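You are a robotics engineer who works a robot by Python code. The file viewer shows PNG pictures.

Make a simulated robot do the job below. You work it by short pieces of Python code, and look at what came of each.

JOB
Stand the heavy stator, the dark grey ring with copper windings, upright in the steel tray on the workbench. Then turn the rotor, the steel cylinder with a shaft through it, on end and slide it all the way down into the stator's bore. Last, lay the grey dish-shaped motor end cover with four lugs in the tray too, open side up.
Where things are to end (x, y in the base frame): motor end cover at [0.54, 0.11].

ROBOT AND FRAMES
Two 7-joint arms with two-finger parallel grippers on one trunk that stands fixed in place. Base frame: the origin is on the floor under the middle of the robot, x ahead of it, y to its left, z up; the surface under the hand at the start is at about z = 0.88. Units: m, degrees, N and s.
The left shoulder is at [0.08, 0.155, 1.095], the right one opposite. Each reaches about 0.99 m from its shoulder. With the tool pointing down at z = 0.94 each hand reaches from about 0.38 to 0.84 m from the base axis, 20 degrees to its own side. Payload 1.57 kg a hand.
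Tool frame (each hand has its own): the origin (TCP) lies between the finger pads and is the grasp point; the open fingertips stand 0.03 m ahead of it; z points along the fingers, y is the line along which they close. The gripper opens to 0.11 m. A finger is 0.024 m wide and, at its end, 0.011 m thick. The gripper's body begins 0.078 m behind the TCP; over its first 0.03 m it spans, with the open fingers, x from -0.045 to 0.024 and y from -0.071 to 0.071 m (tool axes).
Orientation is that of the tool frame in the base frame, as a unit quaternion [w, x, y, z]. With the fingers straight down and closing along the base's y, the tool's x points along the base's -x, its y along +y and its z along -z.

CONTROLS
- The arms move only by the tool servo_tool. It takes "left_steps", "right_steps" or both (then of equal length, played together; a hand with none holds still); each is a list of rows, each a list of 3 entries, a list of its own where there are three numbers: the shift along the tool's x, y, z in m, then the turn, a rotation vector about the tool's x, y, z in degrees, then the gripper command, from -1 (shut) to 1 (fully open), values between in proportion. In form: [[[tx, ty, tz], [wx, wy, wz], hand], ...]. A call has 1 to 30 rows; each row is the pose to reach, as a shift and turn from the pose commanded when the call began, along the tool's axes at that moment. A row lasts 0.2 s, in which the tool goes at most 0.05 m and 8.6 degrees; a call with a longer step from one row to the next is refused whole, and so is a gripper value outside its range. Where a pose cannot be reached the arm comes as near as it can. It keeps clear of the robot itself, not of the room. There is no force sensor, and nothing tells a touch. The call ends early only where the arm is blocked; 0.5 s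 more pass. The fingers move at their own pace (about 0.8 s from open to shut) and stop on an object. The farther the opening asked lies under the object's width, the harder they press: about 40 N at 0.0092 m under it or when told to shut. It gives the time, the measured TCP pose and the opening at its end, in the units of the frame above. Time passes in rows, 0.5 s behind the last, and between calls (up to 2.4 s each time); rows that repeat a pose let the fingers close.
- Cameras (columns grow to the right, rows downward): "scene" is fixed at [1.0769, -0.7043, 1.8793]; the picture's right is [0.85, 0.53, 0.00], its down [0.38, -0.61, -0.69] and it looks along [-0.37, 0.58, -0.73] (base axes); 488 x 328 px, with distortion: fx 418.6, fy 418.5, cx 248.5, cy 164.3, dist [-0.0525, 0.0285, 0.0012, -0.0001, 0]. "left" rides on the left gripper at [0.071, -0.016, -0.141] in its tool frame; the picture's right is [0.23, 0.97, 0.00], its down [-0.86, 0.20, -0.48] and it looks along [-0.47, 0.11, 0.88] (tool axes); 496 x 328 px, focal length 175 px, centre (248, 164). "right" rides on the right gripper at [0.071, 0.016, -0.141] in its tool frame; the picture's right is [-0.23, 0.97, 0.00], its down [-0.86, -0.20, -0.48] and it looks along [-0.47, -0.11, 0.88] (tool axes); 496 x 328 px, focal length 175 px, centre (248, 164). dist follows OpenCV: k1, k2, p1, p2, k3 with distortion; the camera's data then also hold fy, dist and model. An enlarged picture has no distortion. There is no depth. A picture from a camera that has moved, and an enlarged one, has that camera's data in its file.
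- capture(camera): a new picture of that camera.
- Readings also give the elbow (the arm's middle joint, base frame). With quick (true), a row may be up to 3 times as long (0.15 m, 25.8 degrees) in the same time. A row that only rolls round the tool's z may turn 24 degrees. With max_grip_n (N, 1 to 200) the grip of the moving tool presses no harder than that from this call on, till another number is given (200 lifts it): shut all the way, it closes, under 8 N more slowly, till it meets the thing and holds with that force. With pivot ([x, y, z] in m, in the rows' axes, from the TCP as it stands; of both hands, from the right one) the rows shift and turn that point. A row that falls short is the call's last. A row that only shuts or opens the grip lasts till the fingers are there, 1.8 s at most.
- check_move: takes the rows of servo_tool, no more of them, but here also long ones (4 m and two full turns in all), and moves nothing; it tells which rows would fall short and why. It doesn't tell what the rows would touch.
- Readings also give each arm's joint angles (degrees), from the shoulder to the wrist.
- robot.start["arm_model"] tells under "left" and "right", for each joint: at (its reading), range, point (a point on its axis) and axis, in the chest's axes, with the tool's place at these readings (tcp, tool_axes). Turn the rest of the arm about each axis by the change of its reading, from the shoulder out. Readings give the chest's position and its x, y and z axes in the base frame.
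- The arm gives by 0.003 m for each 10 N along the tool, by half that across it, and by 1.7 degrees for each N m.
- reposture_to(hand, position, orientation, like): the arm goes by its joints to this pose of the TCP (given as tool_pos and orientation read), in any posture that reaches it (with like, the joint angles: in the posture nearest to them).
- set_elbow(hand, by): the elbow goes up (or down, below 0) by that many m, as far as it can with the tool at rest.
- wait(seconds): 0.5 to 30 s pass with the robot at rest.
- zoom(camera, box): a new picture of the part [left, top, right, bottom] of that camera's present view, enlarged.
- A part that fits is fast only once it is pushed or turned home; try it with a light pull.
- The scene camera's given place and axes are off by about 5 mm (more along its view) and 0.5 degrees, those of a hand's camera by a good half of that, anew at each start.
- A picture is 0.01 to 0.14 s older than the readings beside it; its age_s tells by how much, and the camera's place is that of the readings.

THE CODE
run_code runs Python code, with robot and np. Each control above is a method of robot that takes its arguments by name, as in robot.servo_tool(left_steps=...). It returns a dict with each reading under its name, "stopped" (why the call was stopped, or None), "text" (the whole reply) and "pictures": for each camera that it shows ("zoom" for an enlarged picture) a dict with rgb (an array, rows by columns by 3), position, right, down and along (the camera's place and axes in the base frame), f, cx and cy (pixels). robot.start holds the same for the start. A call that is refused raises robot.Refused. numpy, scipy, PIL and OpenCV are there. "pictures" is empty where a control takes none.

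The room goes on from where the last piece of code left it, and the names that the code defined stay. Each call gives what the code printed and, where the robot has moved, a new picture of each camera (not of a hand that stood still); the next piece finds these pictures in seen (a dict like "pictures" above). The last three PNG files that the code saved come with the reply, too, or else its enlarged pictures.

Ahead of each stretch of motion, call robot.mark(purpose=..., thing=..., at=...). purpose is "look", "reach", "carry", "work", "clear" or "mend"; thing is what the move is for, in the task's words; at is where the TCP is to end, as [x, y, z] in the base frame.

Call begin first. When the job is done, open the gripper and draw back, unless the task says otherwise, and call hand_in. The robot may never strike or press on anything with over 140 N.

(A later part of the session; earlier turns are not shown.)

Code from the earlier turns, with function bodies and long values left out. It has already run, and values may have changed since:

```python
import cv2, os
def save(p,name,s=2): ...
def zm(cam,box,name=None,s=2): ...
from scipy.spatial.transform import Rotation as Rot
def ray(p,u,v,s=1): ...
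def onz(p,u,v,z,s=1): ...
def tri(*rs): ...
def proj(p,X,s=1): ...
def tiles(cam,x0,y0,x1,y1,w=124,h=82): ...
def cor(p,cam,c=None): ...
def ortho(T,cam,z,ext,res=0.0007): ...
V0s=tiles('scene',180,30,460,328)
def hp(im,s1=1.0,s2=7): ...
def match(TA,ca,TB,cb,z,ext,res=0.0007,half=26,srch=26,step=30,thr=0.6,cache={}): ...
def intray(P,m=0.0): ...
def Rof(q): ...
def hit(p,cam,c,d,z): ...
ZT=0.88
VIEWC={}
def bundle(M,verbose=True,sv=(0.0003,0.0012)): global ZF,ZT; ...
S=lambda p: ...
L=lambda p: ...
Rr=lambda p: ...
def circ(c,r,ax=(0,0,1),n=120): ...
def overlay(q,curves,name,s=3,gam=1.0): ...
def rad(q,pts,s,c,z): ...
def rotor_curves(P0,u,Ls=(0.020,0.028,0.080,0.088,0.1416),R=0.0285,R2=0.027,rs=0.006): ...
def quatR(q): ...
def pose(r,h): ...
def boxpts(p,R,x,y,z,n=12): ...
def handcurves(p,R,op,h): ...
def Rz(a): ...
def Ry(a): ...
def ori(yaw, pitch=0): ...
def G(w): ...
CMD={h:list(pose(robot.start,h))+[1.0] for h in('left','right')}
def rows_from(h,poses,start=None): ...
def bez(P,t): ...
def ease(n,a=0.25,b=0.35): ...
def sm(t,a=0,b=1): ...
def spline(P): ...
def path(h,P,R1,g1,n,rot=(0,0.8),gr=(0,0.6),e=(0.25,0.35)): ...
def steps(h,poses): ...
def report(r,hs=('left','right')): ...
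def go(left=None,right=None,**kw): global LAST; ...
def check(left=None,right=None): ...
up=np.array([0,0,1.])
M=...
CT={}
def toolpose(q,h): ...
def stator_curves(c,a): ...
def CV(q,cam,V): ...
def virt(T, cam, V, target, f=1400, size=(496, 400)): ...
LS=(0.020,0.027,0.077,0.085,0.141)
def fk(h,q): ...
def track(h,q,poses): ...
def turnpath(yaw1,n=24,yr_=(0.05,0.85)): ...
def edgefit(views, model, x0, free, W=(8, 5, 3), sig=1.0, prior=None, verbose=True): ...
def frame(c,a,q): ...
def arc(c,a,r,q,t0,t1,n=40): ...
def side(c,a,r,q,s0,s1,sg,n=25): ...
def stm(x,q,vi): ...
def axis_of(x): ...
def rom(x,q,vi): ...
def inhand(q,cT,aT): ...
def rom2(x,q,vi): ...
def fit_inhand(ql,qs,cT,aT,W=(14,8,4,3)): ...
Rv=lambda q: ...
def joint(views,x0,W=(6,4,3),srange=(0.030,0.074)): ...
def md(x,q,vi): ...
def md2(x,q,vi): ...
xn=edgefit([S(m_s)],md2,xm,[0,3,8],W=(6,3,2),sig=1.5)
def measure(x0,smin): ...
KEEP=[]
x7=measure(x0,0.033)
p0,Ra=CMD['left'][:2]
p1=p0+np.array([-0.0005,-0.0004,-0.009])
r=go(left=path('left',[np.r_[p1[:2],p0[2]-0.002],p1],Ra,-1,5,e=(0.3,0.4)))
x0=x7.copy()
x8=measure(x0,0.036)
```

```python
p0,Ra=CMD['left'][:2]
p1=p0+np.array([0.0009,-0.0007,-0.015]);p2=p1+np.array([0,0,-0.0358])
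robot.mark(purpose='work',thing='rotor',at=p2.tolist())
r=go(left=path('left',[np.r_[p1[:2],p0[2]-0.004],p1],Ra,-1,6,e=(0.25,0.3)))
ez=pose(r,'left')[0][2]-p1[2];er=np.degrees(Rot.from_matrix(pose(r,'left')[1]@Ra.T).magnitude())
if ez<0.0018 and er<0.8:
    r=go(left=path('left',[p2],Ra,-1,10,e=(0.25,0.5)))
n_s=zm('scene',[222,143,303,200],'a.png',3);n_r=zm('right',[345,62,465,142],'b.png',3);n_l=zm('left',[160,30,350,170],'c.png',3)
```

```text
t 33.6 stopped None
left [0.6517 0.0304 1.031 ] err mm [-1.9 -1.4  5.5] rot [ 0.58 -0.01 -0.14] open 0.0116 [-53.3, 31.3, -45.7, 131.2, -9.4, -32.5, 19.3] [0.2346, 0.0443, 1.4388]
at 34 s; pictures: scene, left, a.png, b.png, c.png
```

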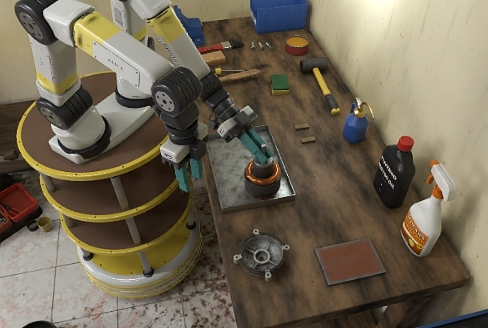

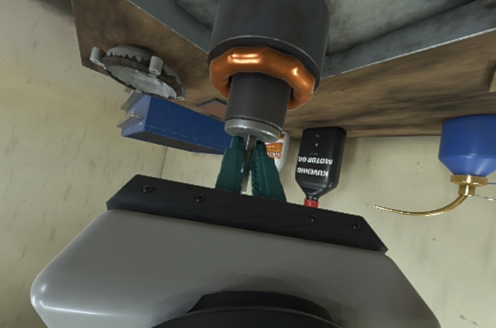

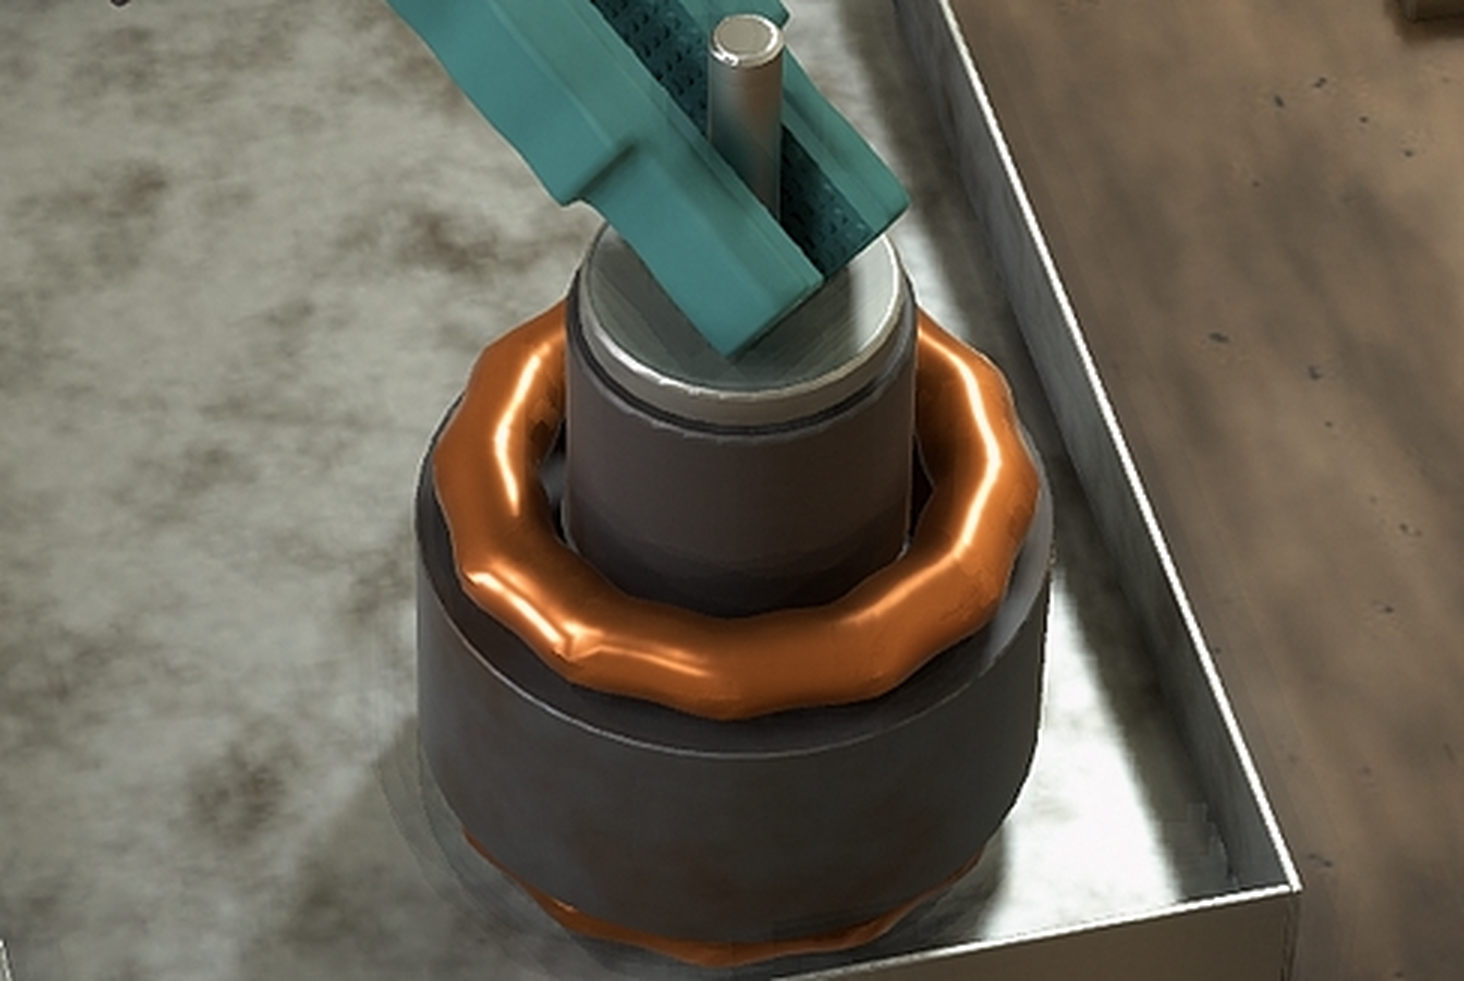

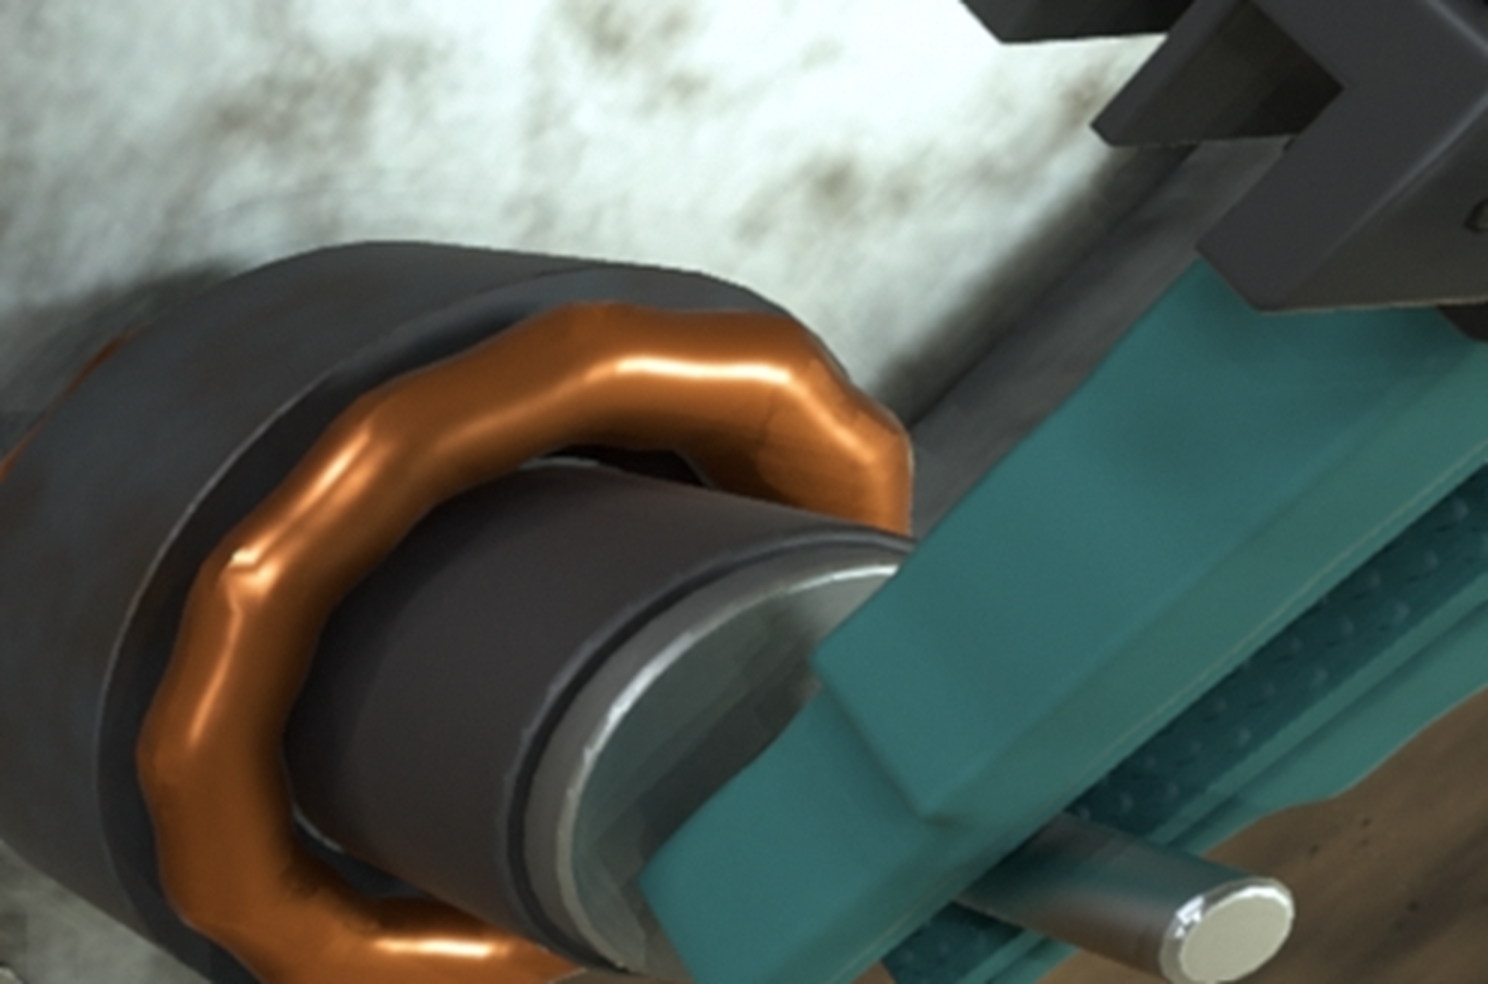

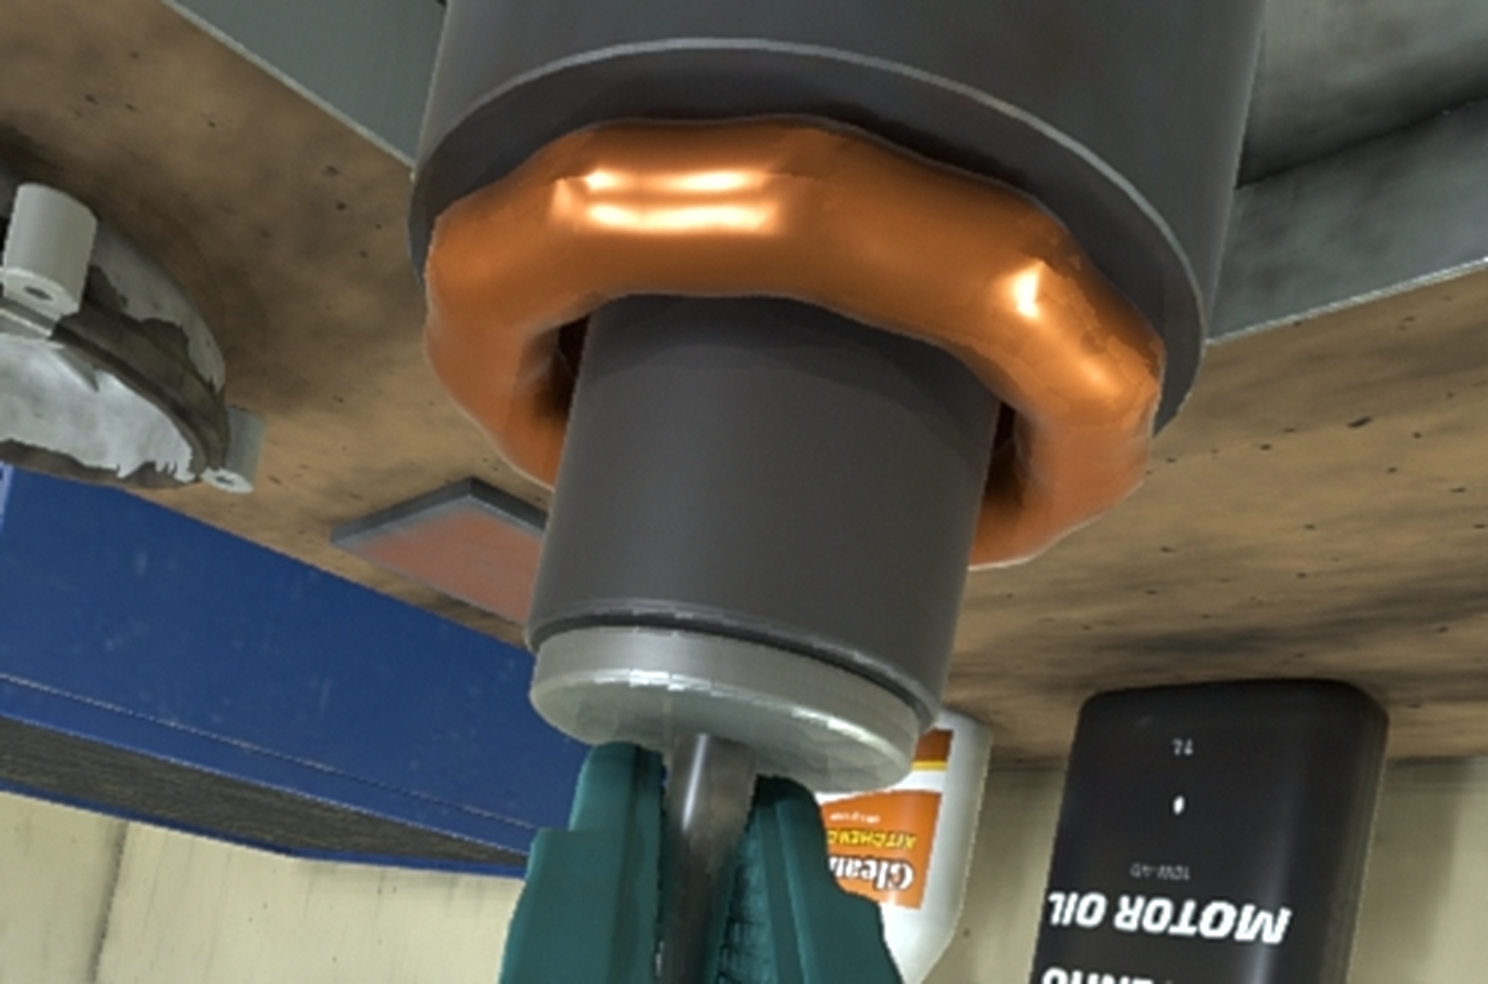

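```python
x0=x8.copy();x0[:3]+=[0.0008,-0.0005,-0.0095]
x9=measure(x0,0.046)
Vr,Vl=KEEP[-1]
print('rot',Rot.from_matrix(toolpose(Vl[0],'left')[1]@CMD['left'][1].T).as_rotvec(degrees=True),VIEWC[id(Vl[0])][:3]*1000,np.degrees(VIEWC[id(Vl[0])][3:]))
for Vr_,Vl_ in KEEP:
    q=CV(Vl_[0],'left',Vl_);Rt=Rof(q)@(Rof(cor(dict(position=np.zeros(3),right=CT['left'][1][:,0],down=CT['left'][1][:,1],along=CT['left'][1][:,2]),'left'))).T
    print(Rot.from_matrix(Rt@CMD['left'][1].T).as_rotvec(degrees=True))
zz=zm('right',[378,88,422,117]);overlay(zz,[],'a.png',3,0.45)
zz=zm('right',[358,112,402,141]);overlay(zz,[],'b.png',3,0.45)
zz=zm('scene',[243,158,283,185]);overlay(zz,[],'c.png',3,0.45)
```

```text
tool [-0.79   -1.042   5.6243] [ 0.4459 -0.0624 -0.1734]
[(0, 0, 25, -0.0, 0.13), (0, 1, 25, -0.13, 0.13), (0, 2, 25, 0.01, 0.01), (0, 3, 25, -0.11, 0.11), (0, 4, 40, -0.12, 0.12), (1, 0, 25, 0.34, 0.34), (1, 1, 25, -0.08, 0.09), (1, 2, 25, 0.13, 0.13), (1, 3, 25, 0.13, 0.13), (1, 4, 40, -0.11, 0.12), (2, 0, 19, 0.33, 0.33), (2, 1, 25, -0.36, 0.36), (2, 2, 40, 0.13, 0.13), (3, 0, 25, -0.25, 0.25), (3, 1, 25, 0.08, 0.21), (3, 2, 40, -0.0, 0.06)]
[ 0.6613  0.0296  0.9212 -0.004  -0.0013  0.6609  0.0294  0.948   0.0295  0.0549] core-bore mm [0.2188 0.2014] tilt [-0.2318 -0.0742]
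rot [ 0.4459 -0.0624 -0.1734] [-0.0433 -0.1297 -0.4863] [-0.0623 -0.0134  0.042 ]
[-1.8662 -1.7504 -0.1434]
[ 0.1883  0.1822 -0.0288]
[ 0.1094  0.0905 -0.136 ]
[ 0.4837 -0.1287 -0.1765]
at 34 s; pictures: a.png, b.png, c.png
```

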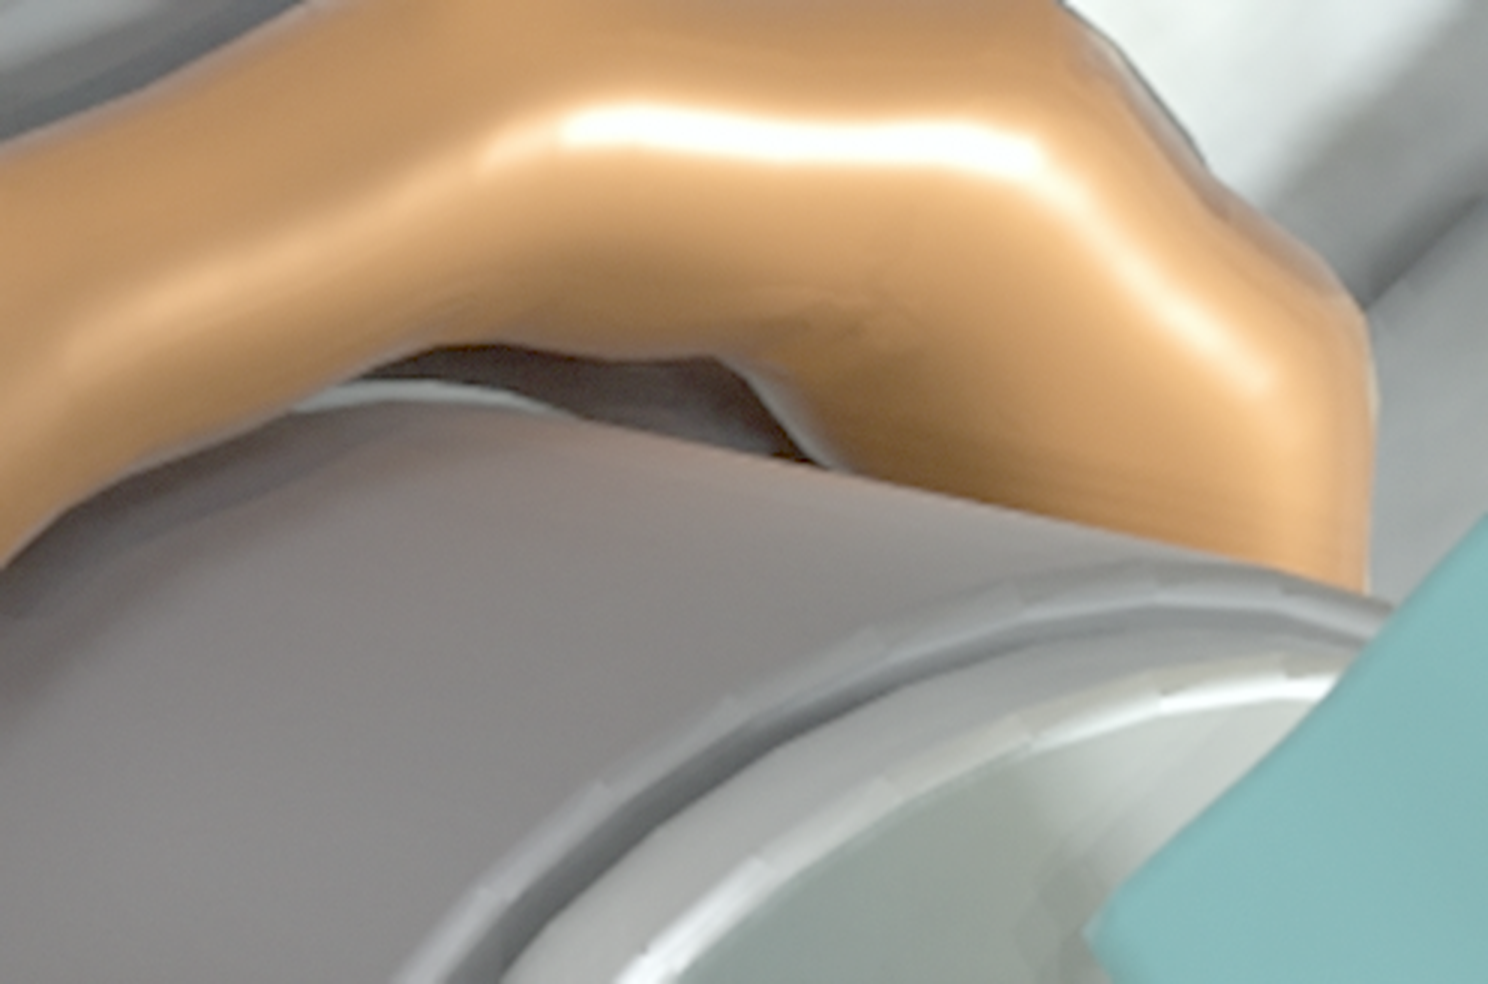

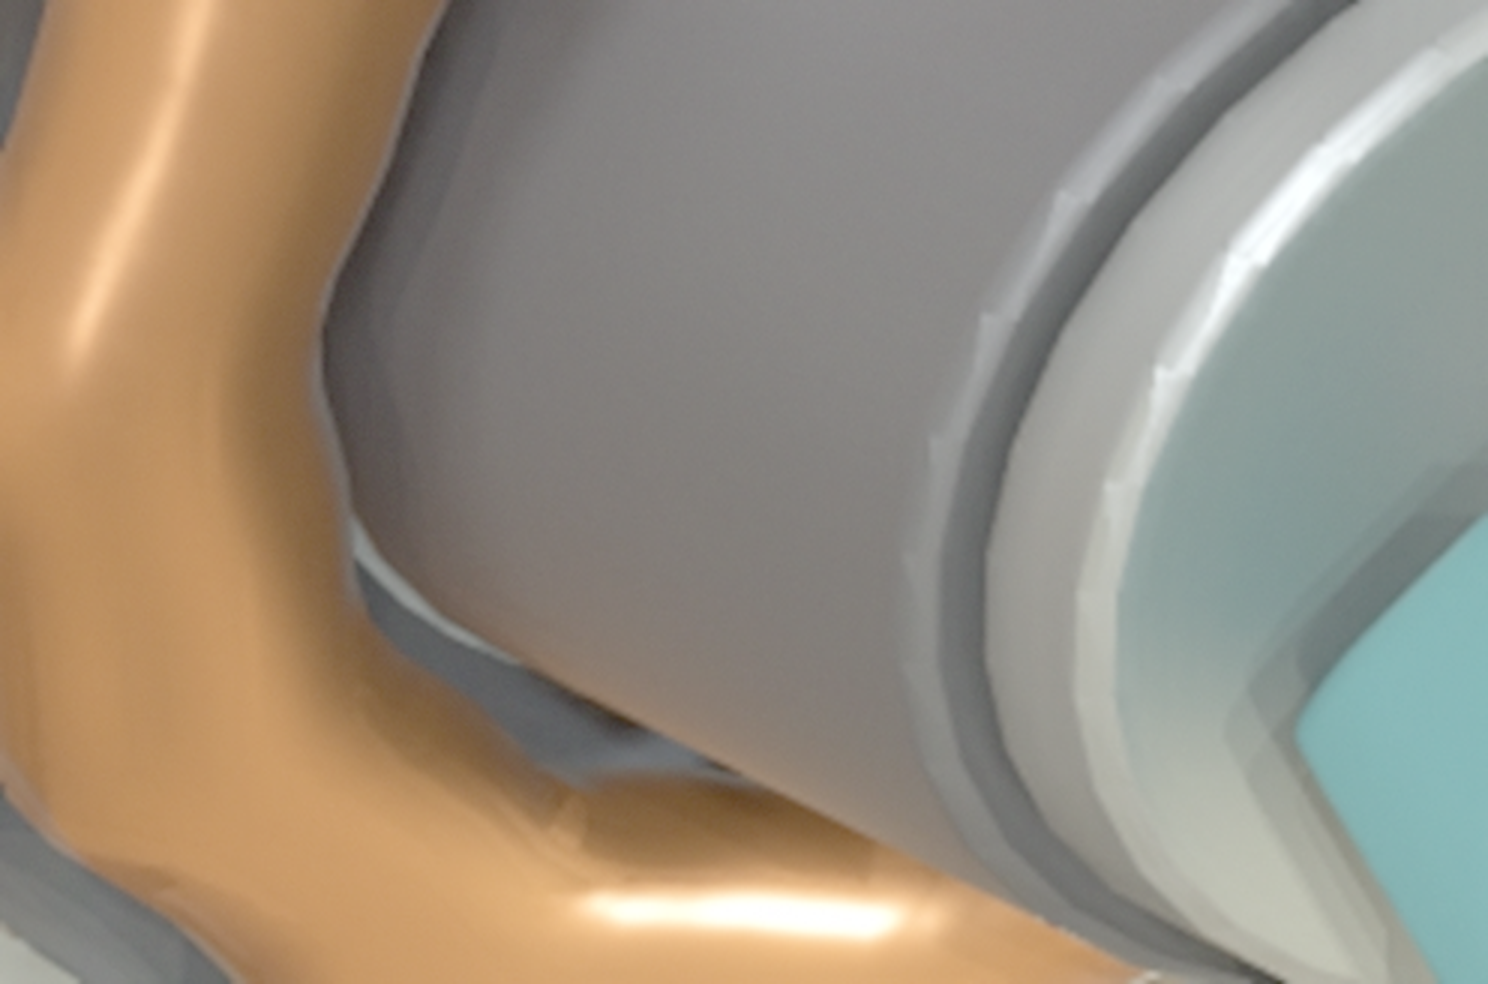

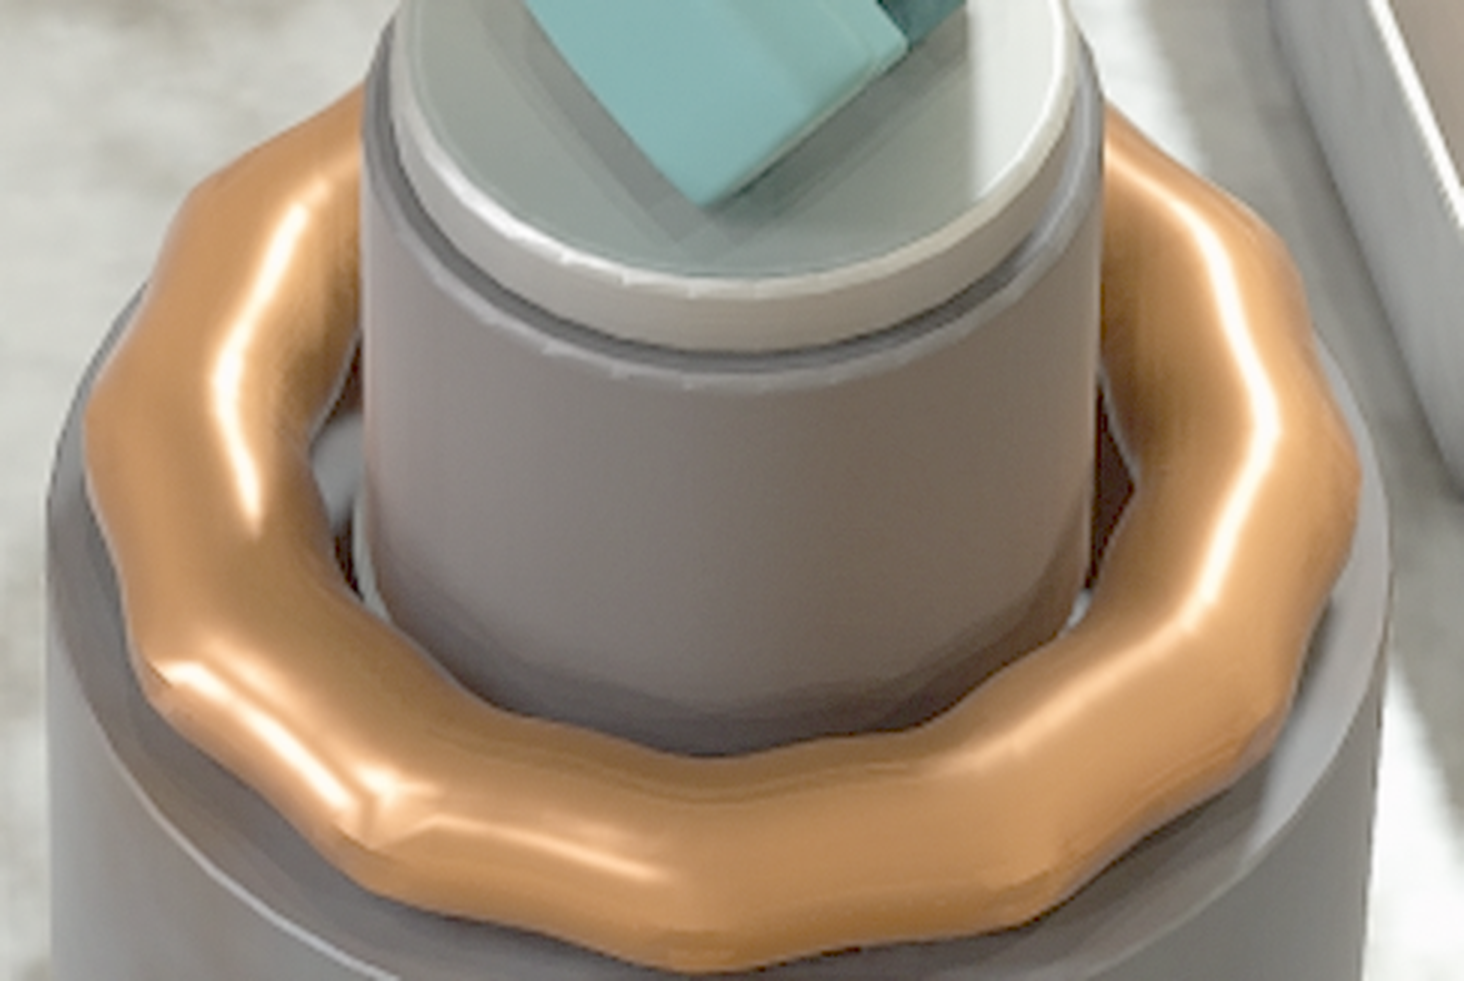

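```python
p0,Ra=CMD['left'][:2];d=np.array([-0.45,-0.89,0])
seq=[(0.2,3.0),(0.6,3.6),(1.1,3.6),(1.6,3.4),(1.8,3.0),(1.2,2.0),(0.7,0.5),(0.6,-0.5)]
pl=[(p0+d*a*1e-3+up*b*1e-3,Ra,-1) for a,b in seq]
robot.mark(purpose='mend',thing='rotor',at=pl[-1][0].tolist())
r=go(left=pl)
n_s=zm('scene',[222,143,303,200],'a.png',3)
```

```text
t 35.4 stopped None
left [0.6515 0.03   1.0309] err mm [-1.9 -1.3  5.9] rot [ 0.78 -0.09 -0.04] open 0.0116 [-53.4, 31.4, -45.7, 131.2, -9.1, -32.6, 19.0] [0.2385, 0.0419, 1.4366]
at 35 s; pictures: scene, a.png
```

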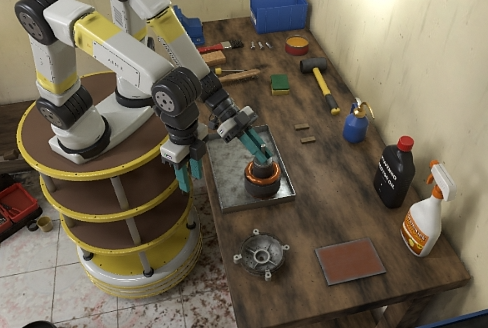

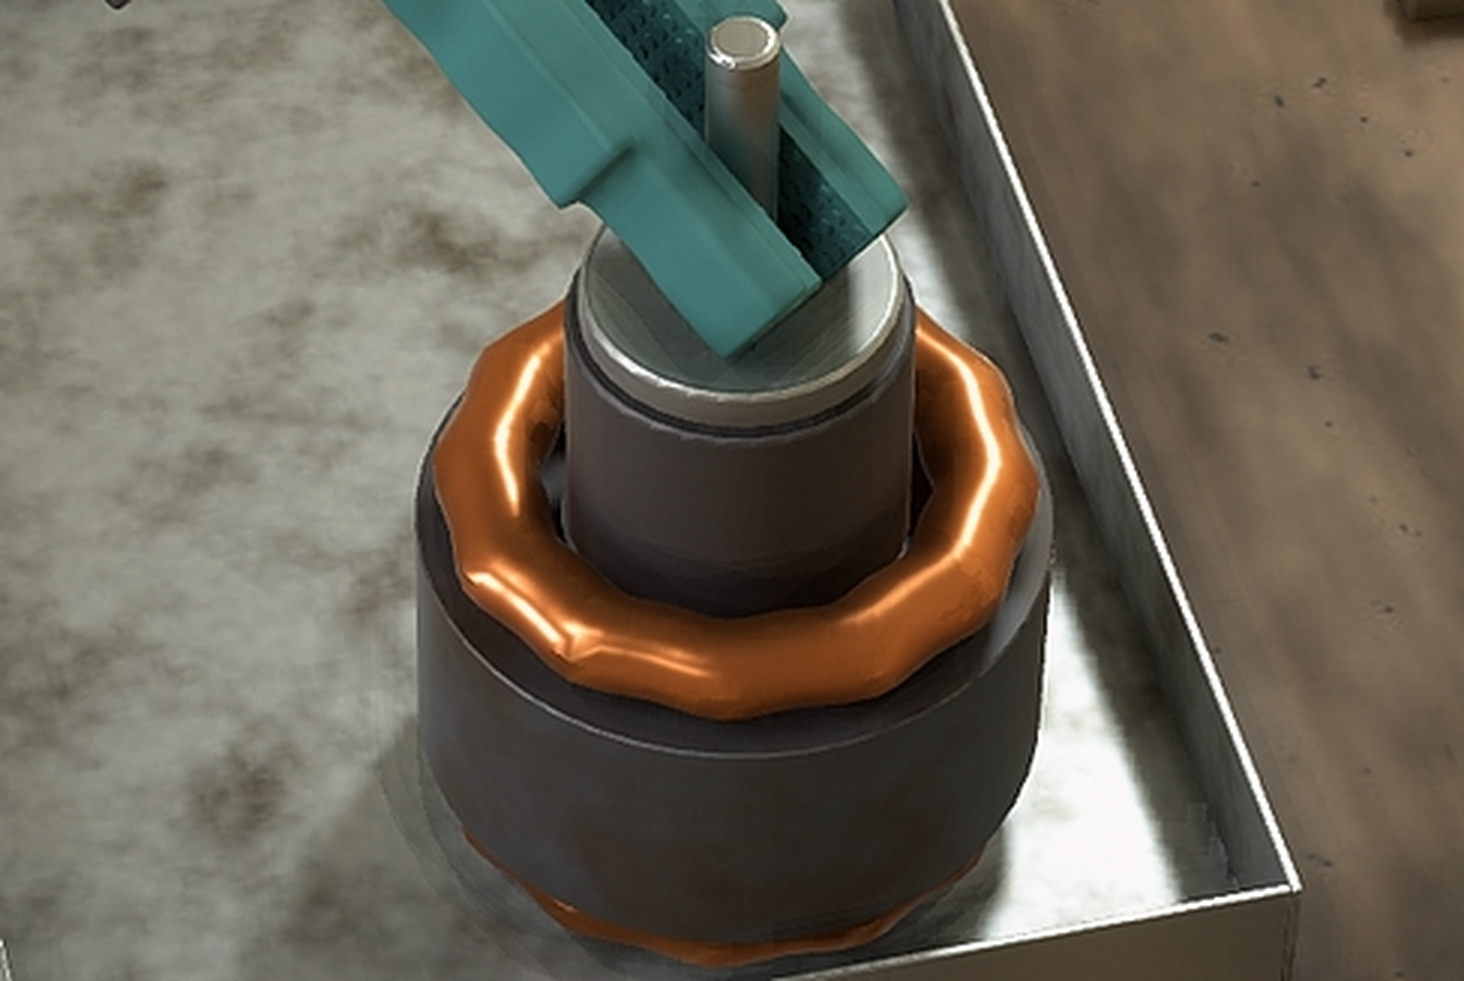

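```python
def shaft_top(p):
    return p['rgb'][5:45,215:285].astype(np.float32).mean(2)
def shift(pa,pb,box):
    x0,y0,x1,y1=box;A=cv2.resize(pa['rgb'].astype(np.float32).mean(2),None,fx=4,fy=4,interpolation=cv2.INTER_CUBIC);B=cv2.resize(pb['rgb'].astype(np.float32).mean(2),None,fx=4,fy=4,interpolation=cv2.INTER_CUBIC)
    m=40;r=cv2.matchTemplate(B[y0*4-m:y1*4+m,x0*4-m:x1*4+m],A[y0*4:y1*4,x0*4:x1*4],cv2.TM_CCOEFF_NORMED);k,l=np.unravel_index(r.argmax(),r.shape)
    return np.array([l-m,k-m])/4*1.24/pa['f']*1000
ref_s=n_s
p0,Ra=CMD['left'][:2]
seq=[(0.3,2.5),(0.9,4.2),(1.6,4.4),(2.2,4.4),(2.4,4.3)]
pl=[(p0+d*a*1e-3+up*b*1e-3,Ra,-1) for a,b in seq]
robot.mark(purpose='mend',thing='rotor',at=pl[-1][0].tolist())
r=go(left=pl)
n_s=zm('scene',[222,143,303,200],'a.png',3)
print('rotor top shift mm (right,down)',shift(ref_s,n_s,(200,120,295,155)),'stator',shift(ref_s,n_s,(150,190,340,260)))
zz=zm('scene',[243,158,283,185]);overlay(zz,[],'c.png',3,0.45)
```

```text
t 36.5 stopped None
left [0.6524 0.0294 1.0316] err mm [0.1 0.2 2.3] rot [ 0.84 -0.04 -0.13] open 0.0116 [-53.9, 31.4, -46.0, 131.3, -8.5, -32.6, 18.7] [0.2373, 0.0426, 1.4386]
rotor top shift mm (right,down) [-0.129  0.129] stator [0. 0.]
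at 37 s; pictures: scene, a.png, c.png
```

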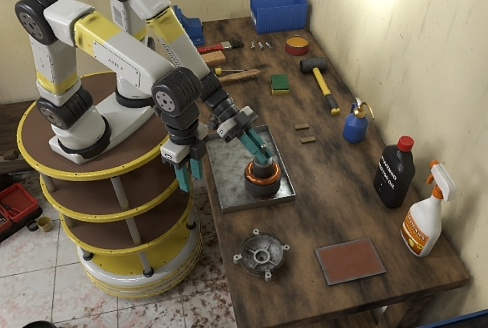

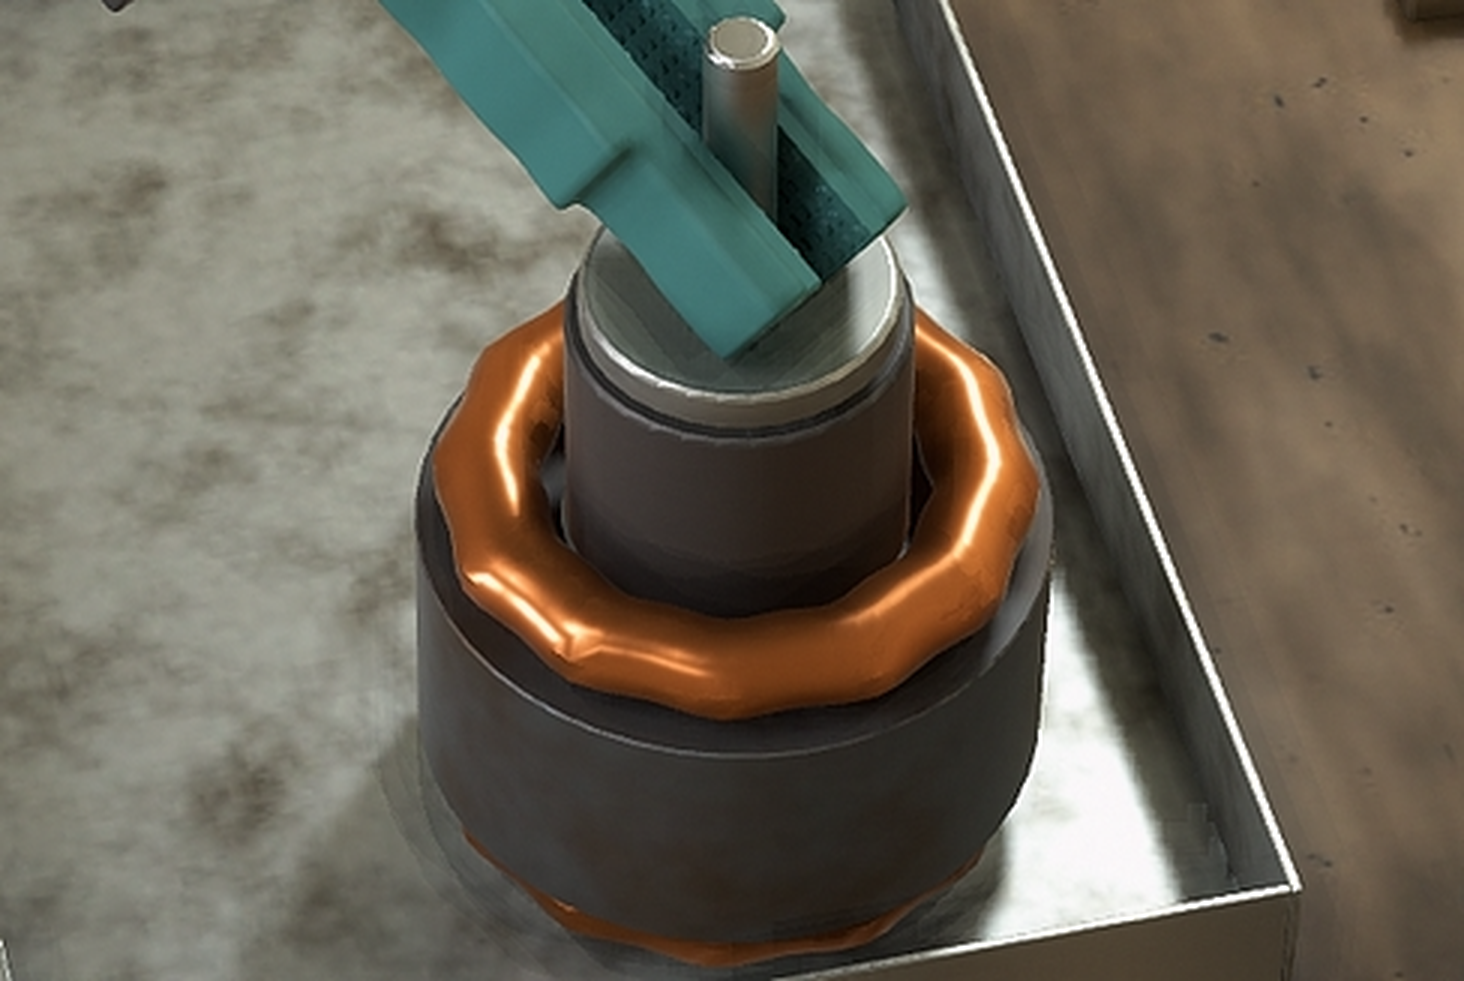

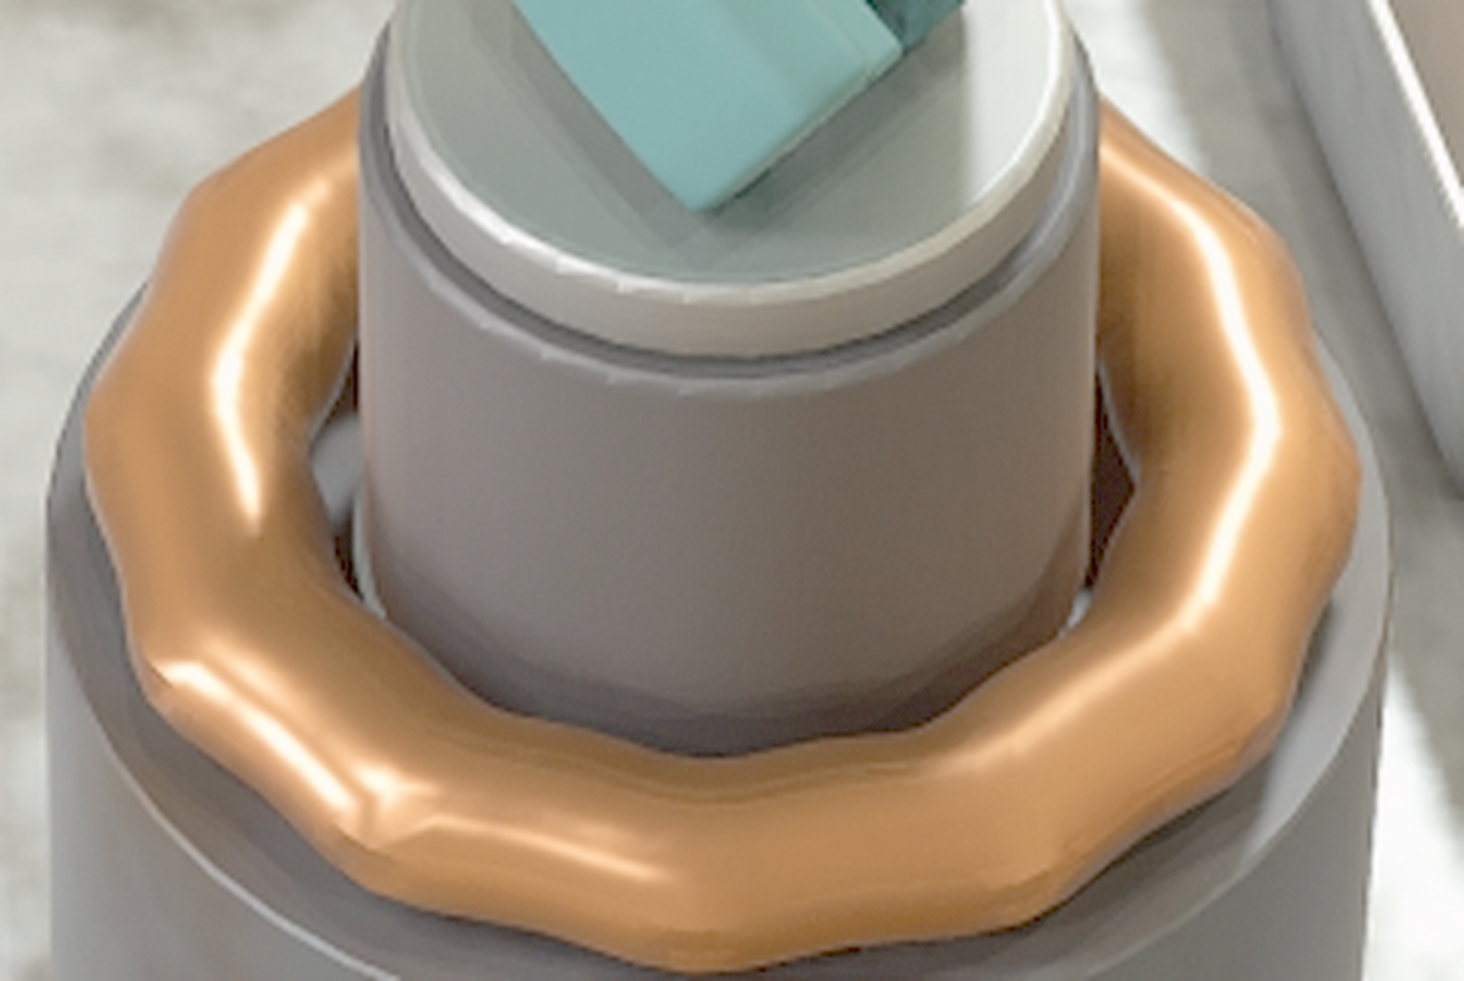

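```python
ref_s=n_s
p0,Ra=CMD['left'][:2]
seq=[(0.5,0.4),(1.1,0.8),(1.7,0.8),(2.0,0.7)]
pl=[(p0+d*a*1e-3+up*b*1e-3,Ra,-1) for a,b in seq]
robot.mark(purpose='mend',thing='rotor',at=pl[-1][0].tolist())
r=go(left=pl)
n_s=zm('scene',[222,143,303,200],'a.png',3)
print('rotor top shift mm (right,down)',shift(ref_s,n_s,(200,120,295,155)),'stator',shift(ref_s,n_s,(150,190,340,260)))
zz=zm('scene',[243,158,283,185]);overlay(zz,[],'c.png',3,0.45)
```

```text
t 37.4 stopped None
left [0.6513 0.029  1.0278] err mm [-0.1  1.6 -2.2] rot [0.83 0.06 0.12] open 0.0116 [-53.9, 31.8, -45.8, 131.5, -8.2, -32.9, 18.8] [0.2363, 0.0413, 1.4383]
rotor top shift mm (right,down) [-1.4191  2.7092] stator [-0.6451  0.    ]
at 37 s; pictures: scene, left, a.png, c.png
```

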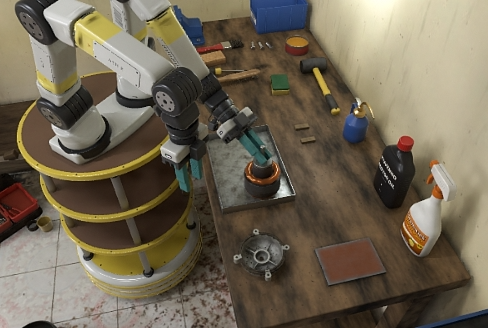

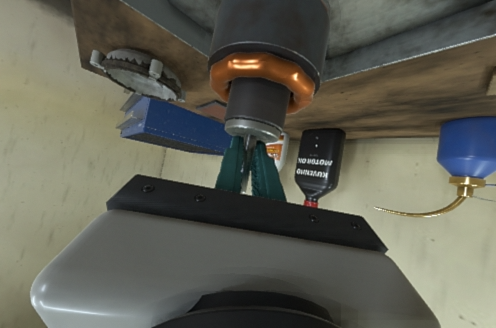

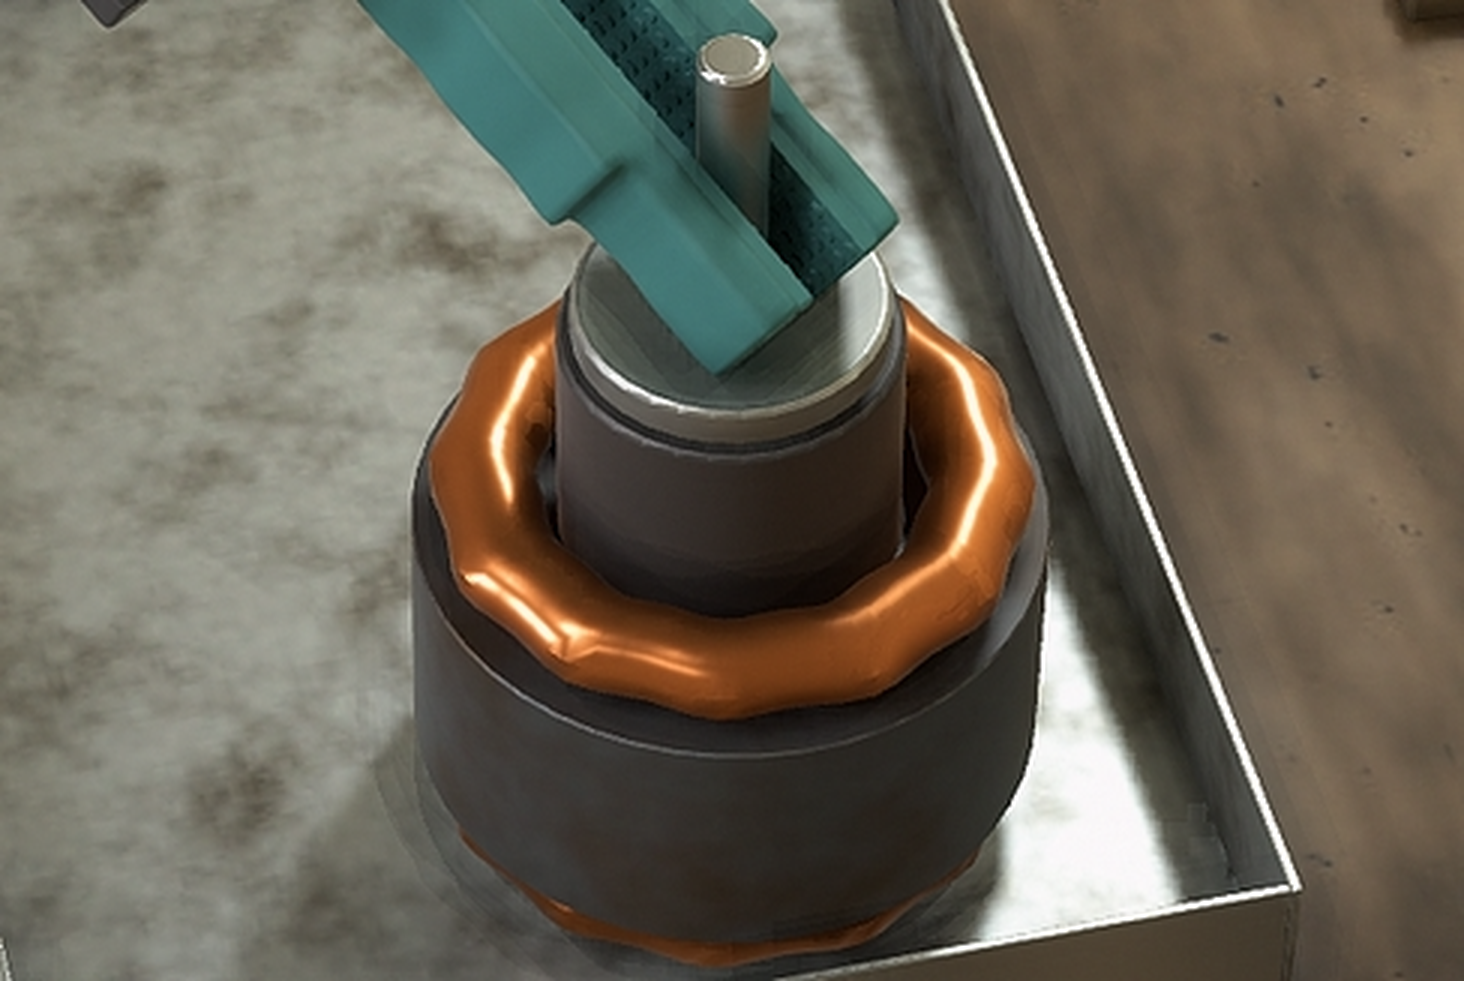

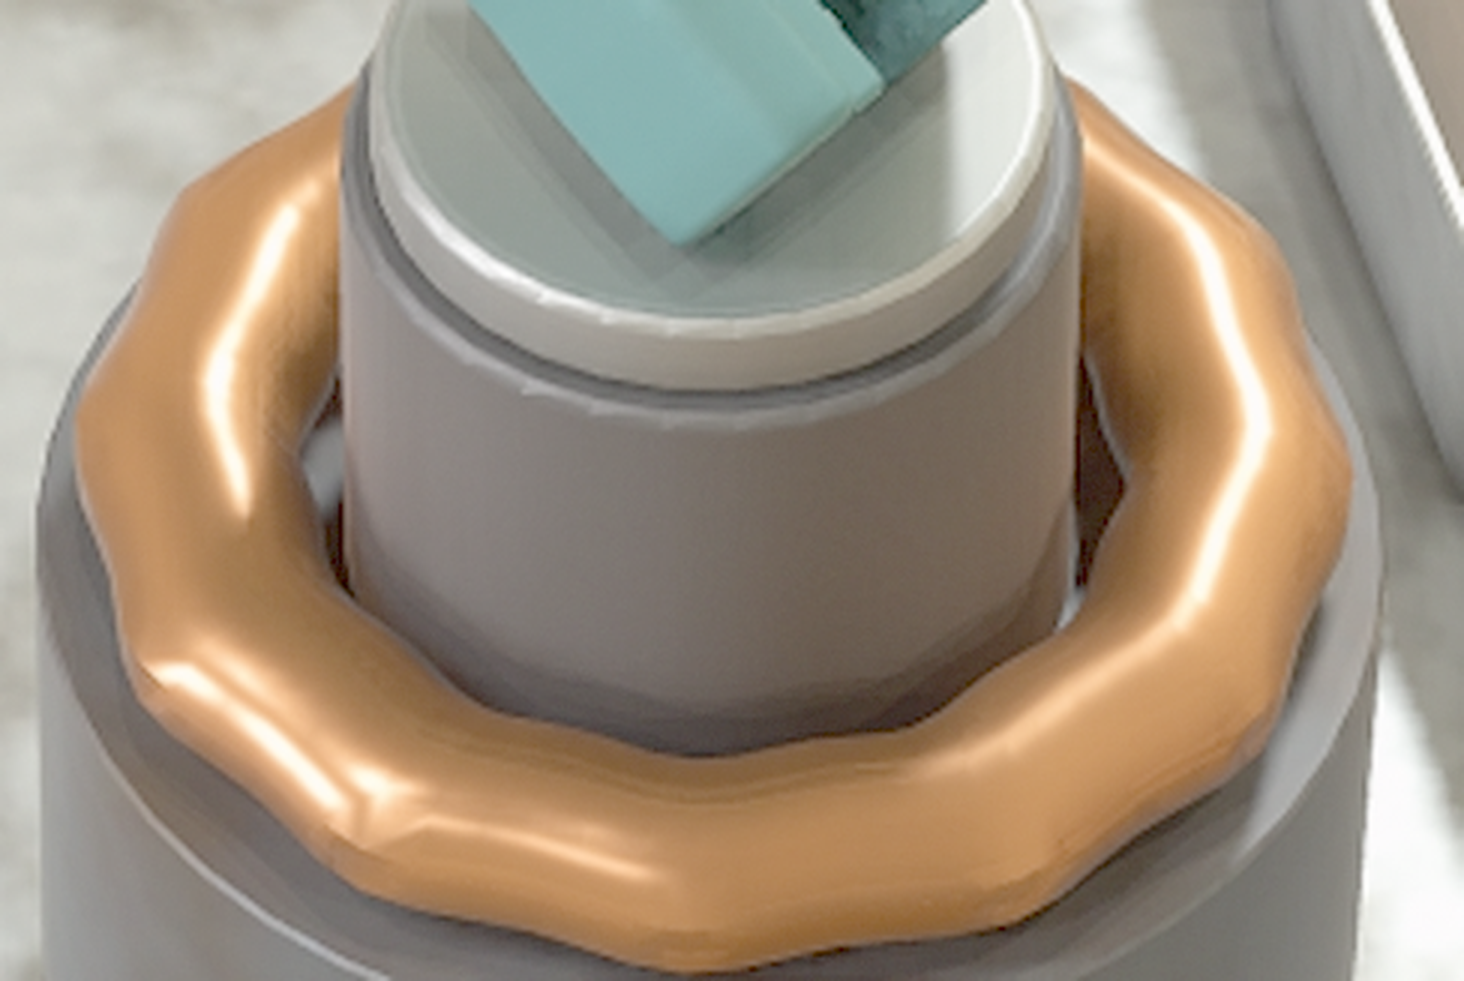

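```python
p0,Ra=CMD['left'][:2]
p1=p0-d*0.0034;p1[2]=1.016;p2=np.r_[p1[:2],0.9895]
robot.mark(purpose='work',thing='rotor',at=p2.tolist())
r=go(left=path('left',[np.r_[p1[:2],p0[2]-0.005],p1],Ra,-1,6,e=(0.25,0.25)))
ez=pose(r,'left')[0][2]-p1[2];er=np.degrees(Rot.from_matrix(pose(r,'left')[1]@Ra.T).magnitude())
if ez<0.003 and er<1.0:
    r=go(left=path('left',[p2],Ra,-1,9,e=(0.25,0.5)))
n_s=zm('scene',[222,143,303,200],'a.png',3);n_r=zm('right',[345,62,465,142],'b.png',3);n_l=zm('left',[160,30,350,170],'c.png',3)
```

```text
t 38.9 stopped None
left [0.6517 0.0289 1.0165] err mm [-1.2 -1.5  0.5] rot [0.51 0.5  0.05] open 0.0116 [-52.2, 33.2, -44.5, 131.5, -8.7, -34.3, 19.7] [0.2465, 0.0348, 1.4314]
t 40.8 stopped None
left [0.6523 0.0303 0.9932] err mm [-0.6 -0.1  3.7] rot [ 0.25  0.21 -0.22] open 0.0116 [-50.7, 37.0, -43.6, 131.8, -9.0, -38.5, 21.7] [0.2659, 0.0179, 1.4166]
at 41 s; pictures: scene, left, a.png, b.png, c.png
```

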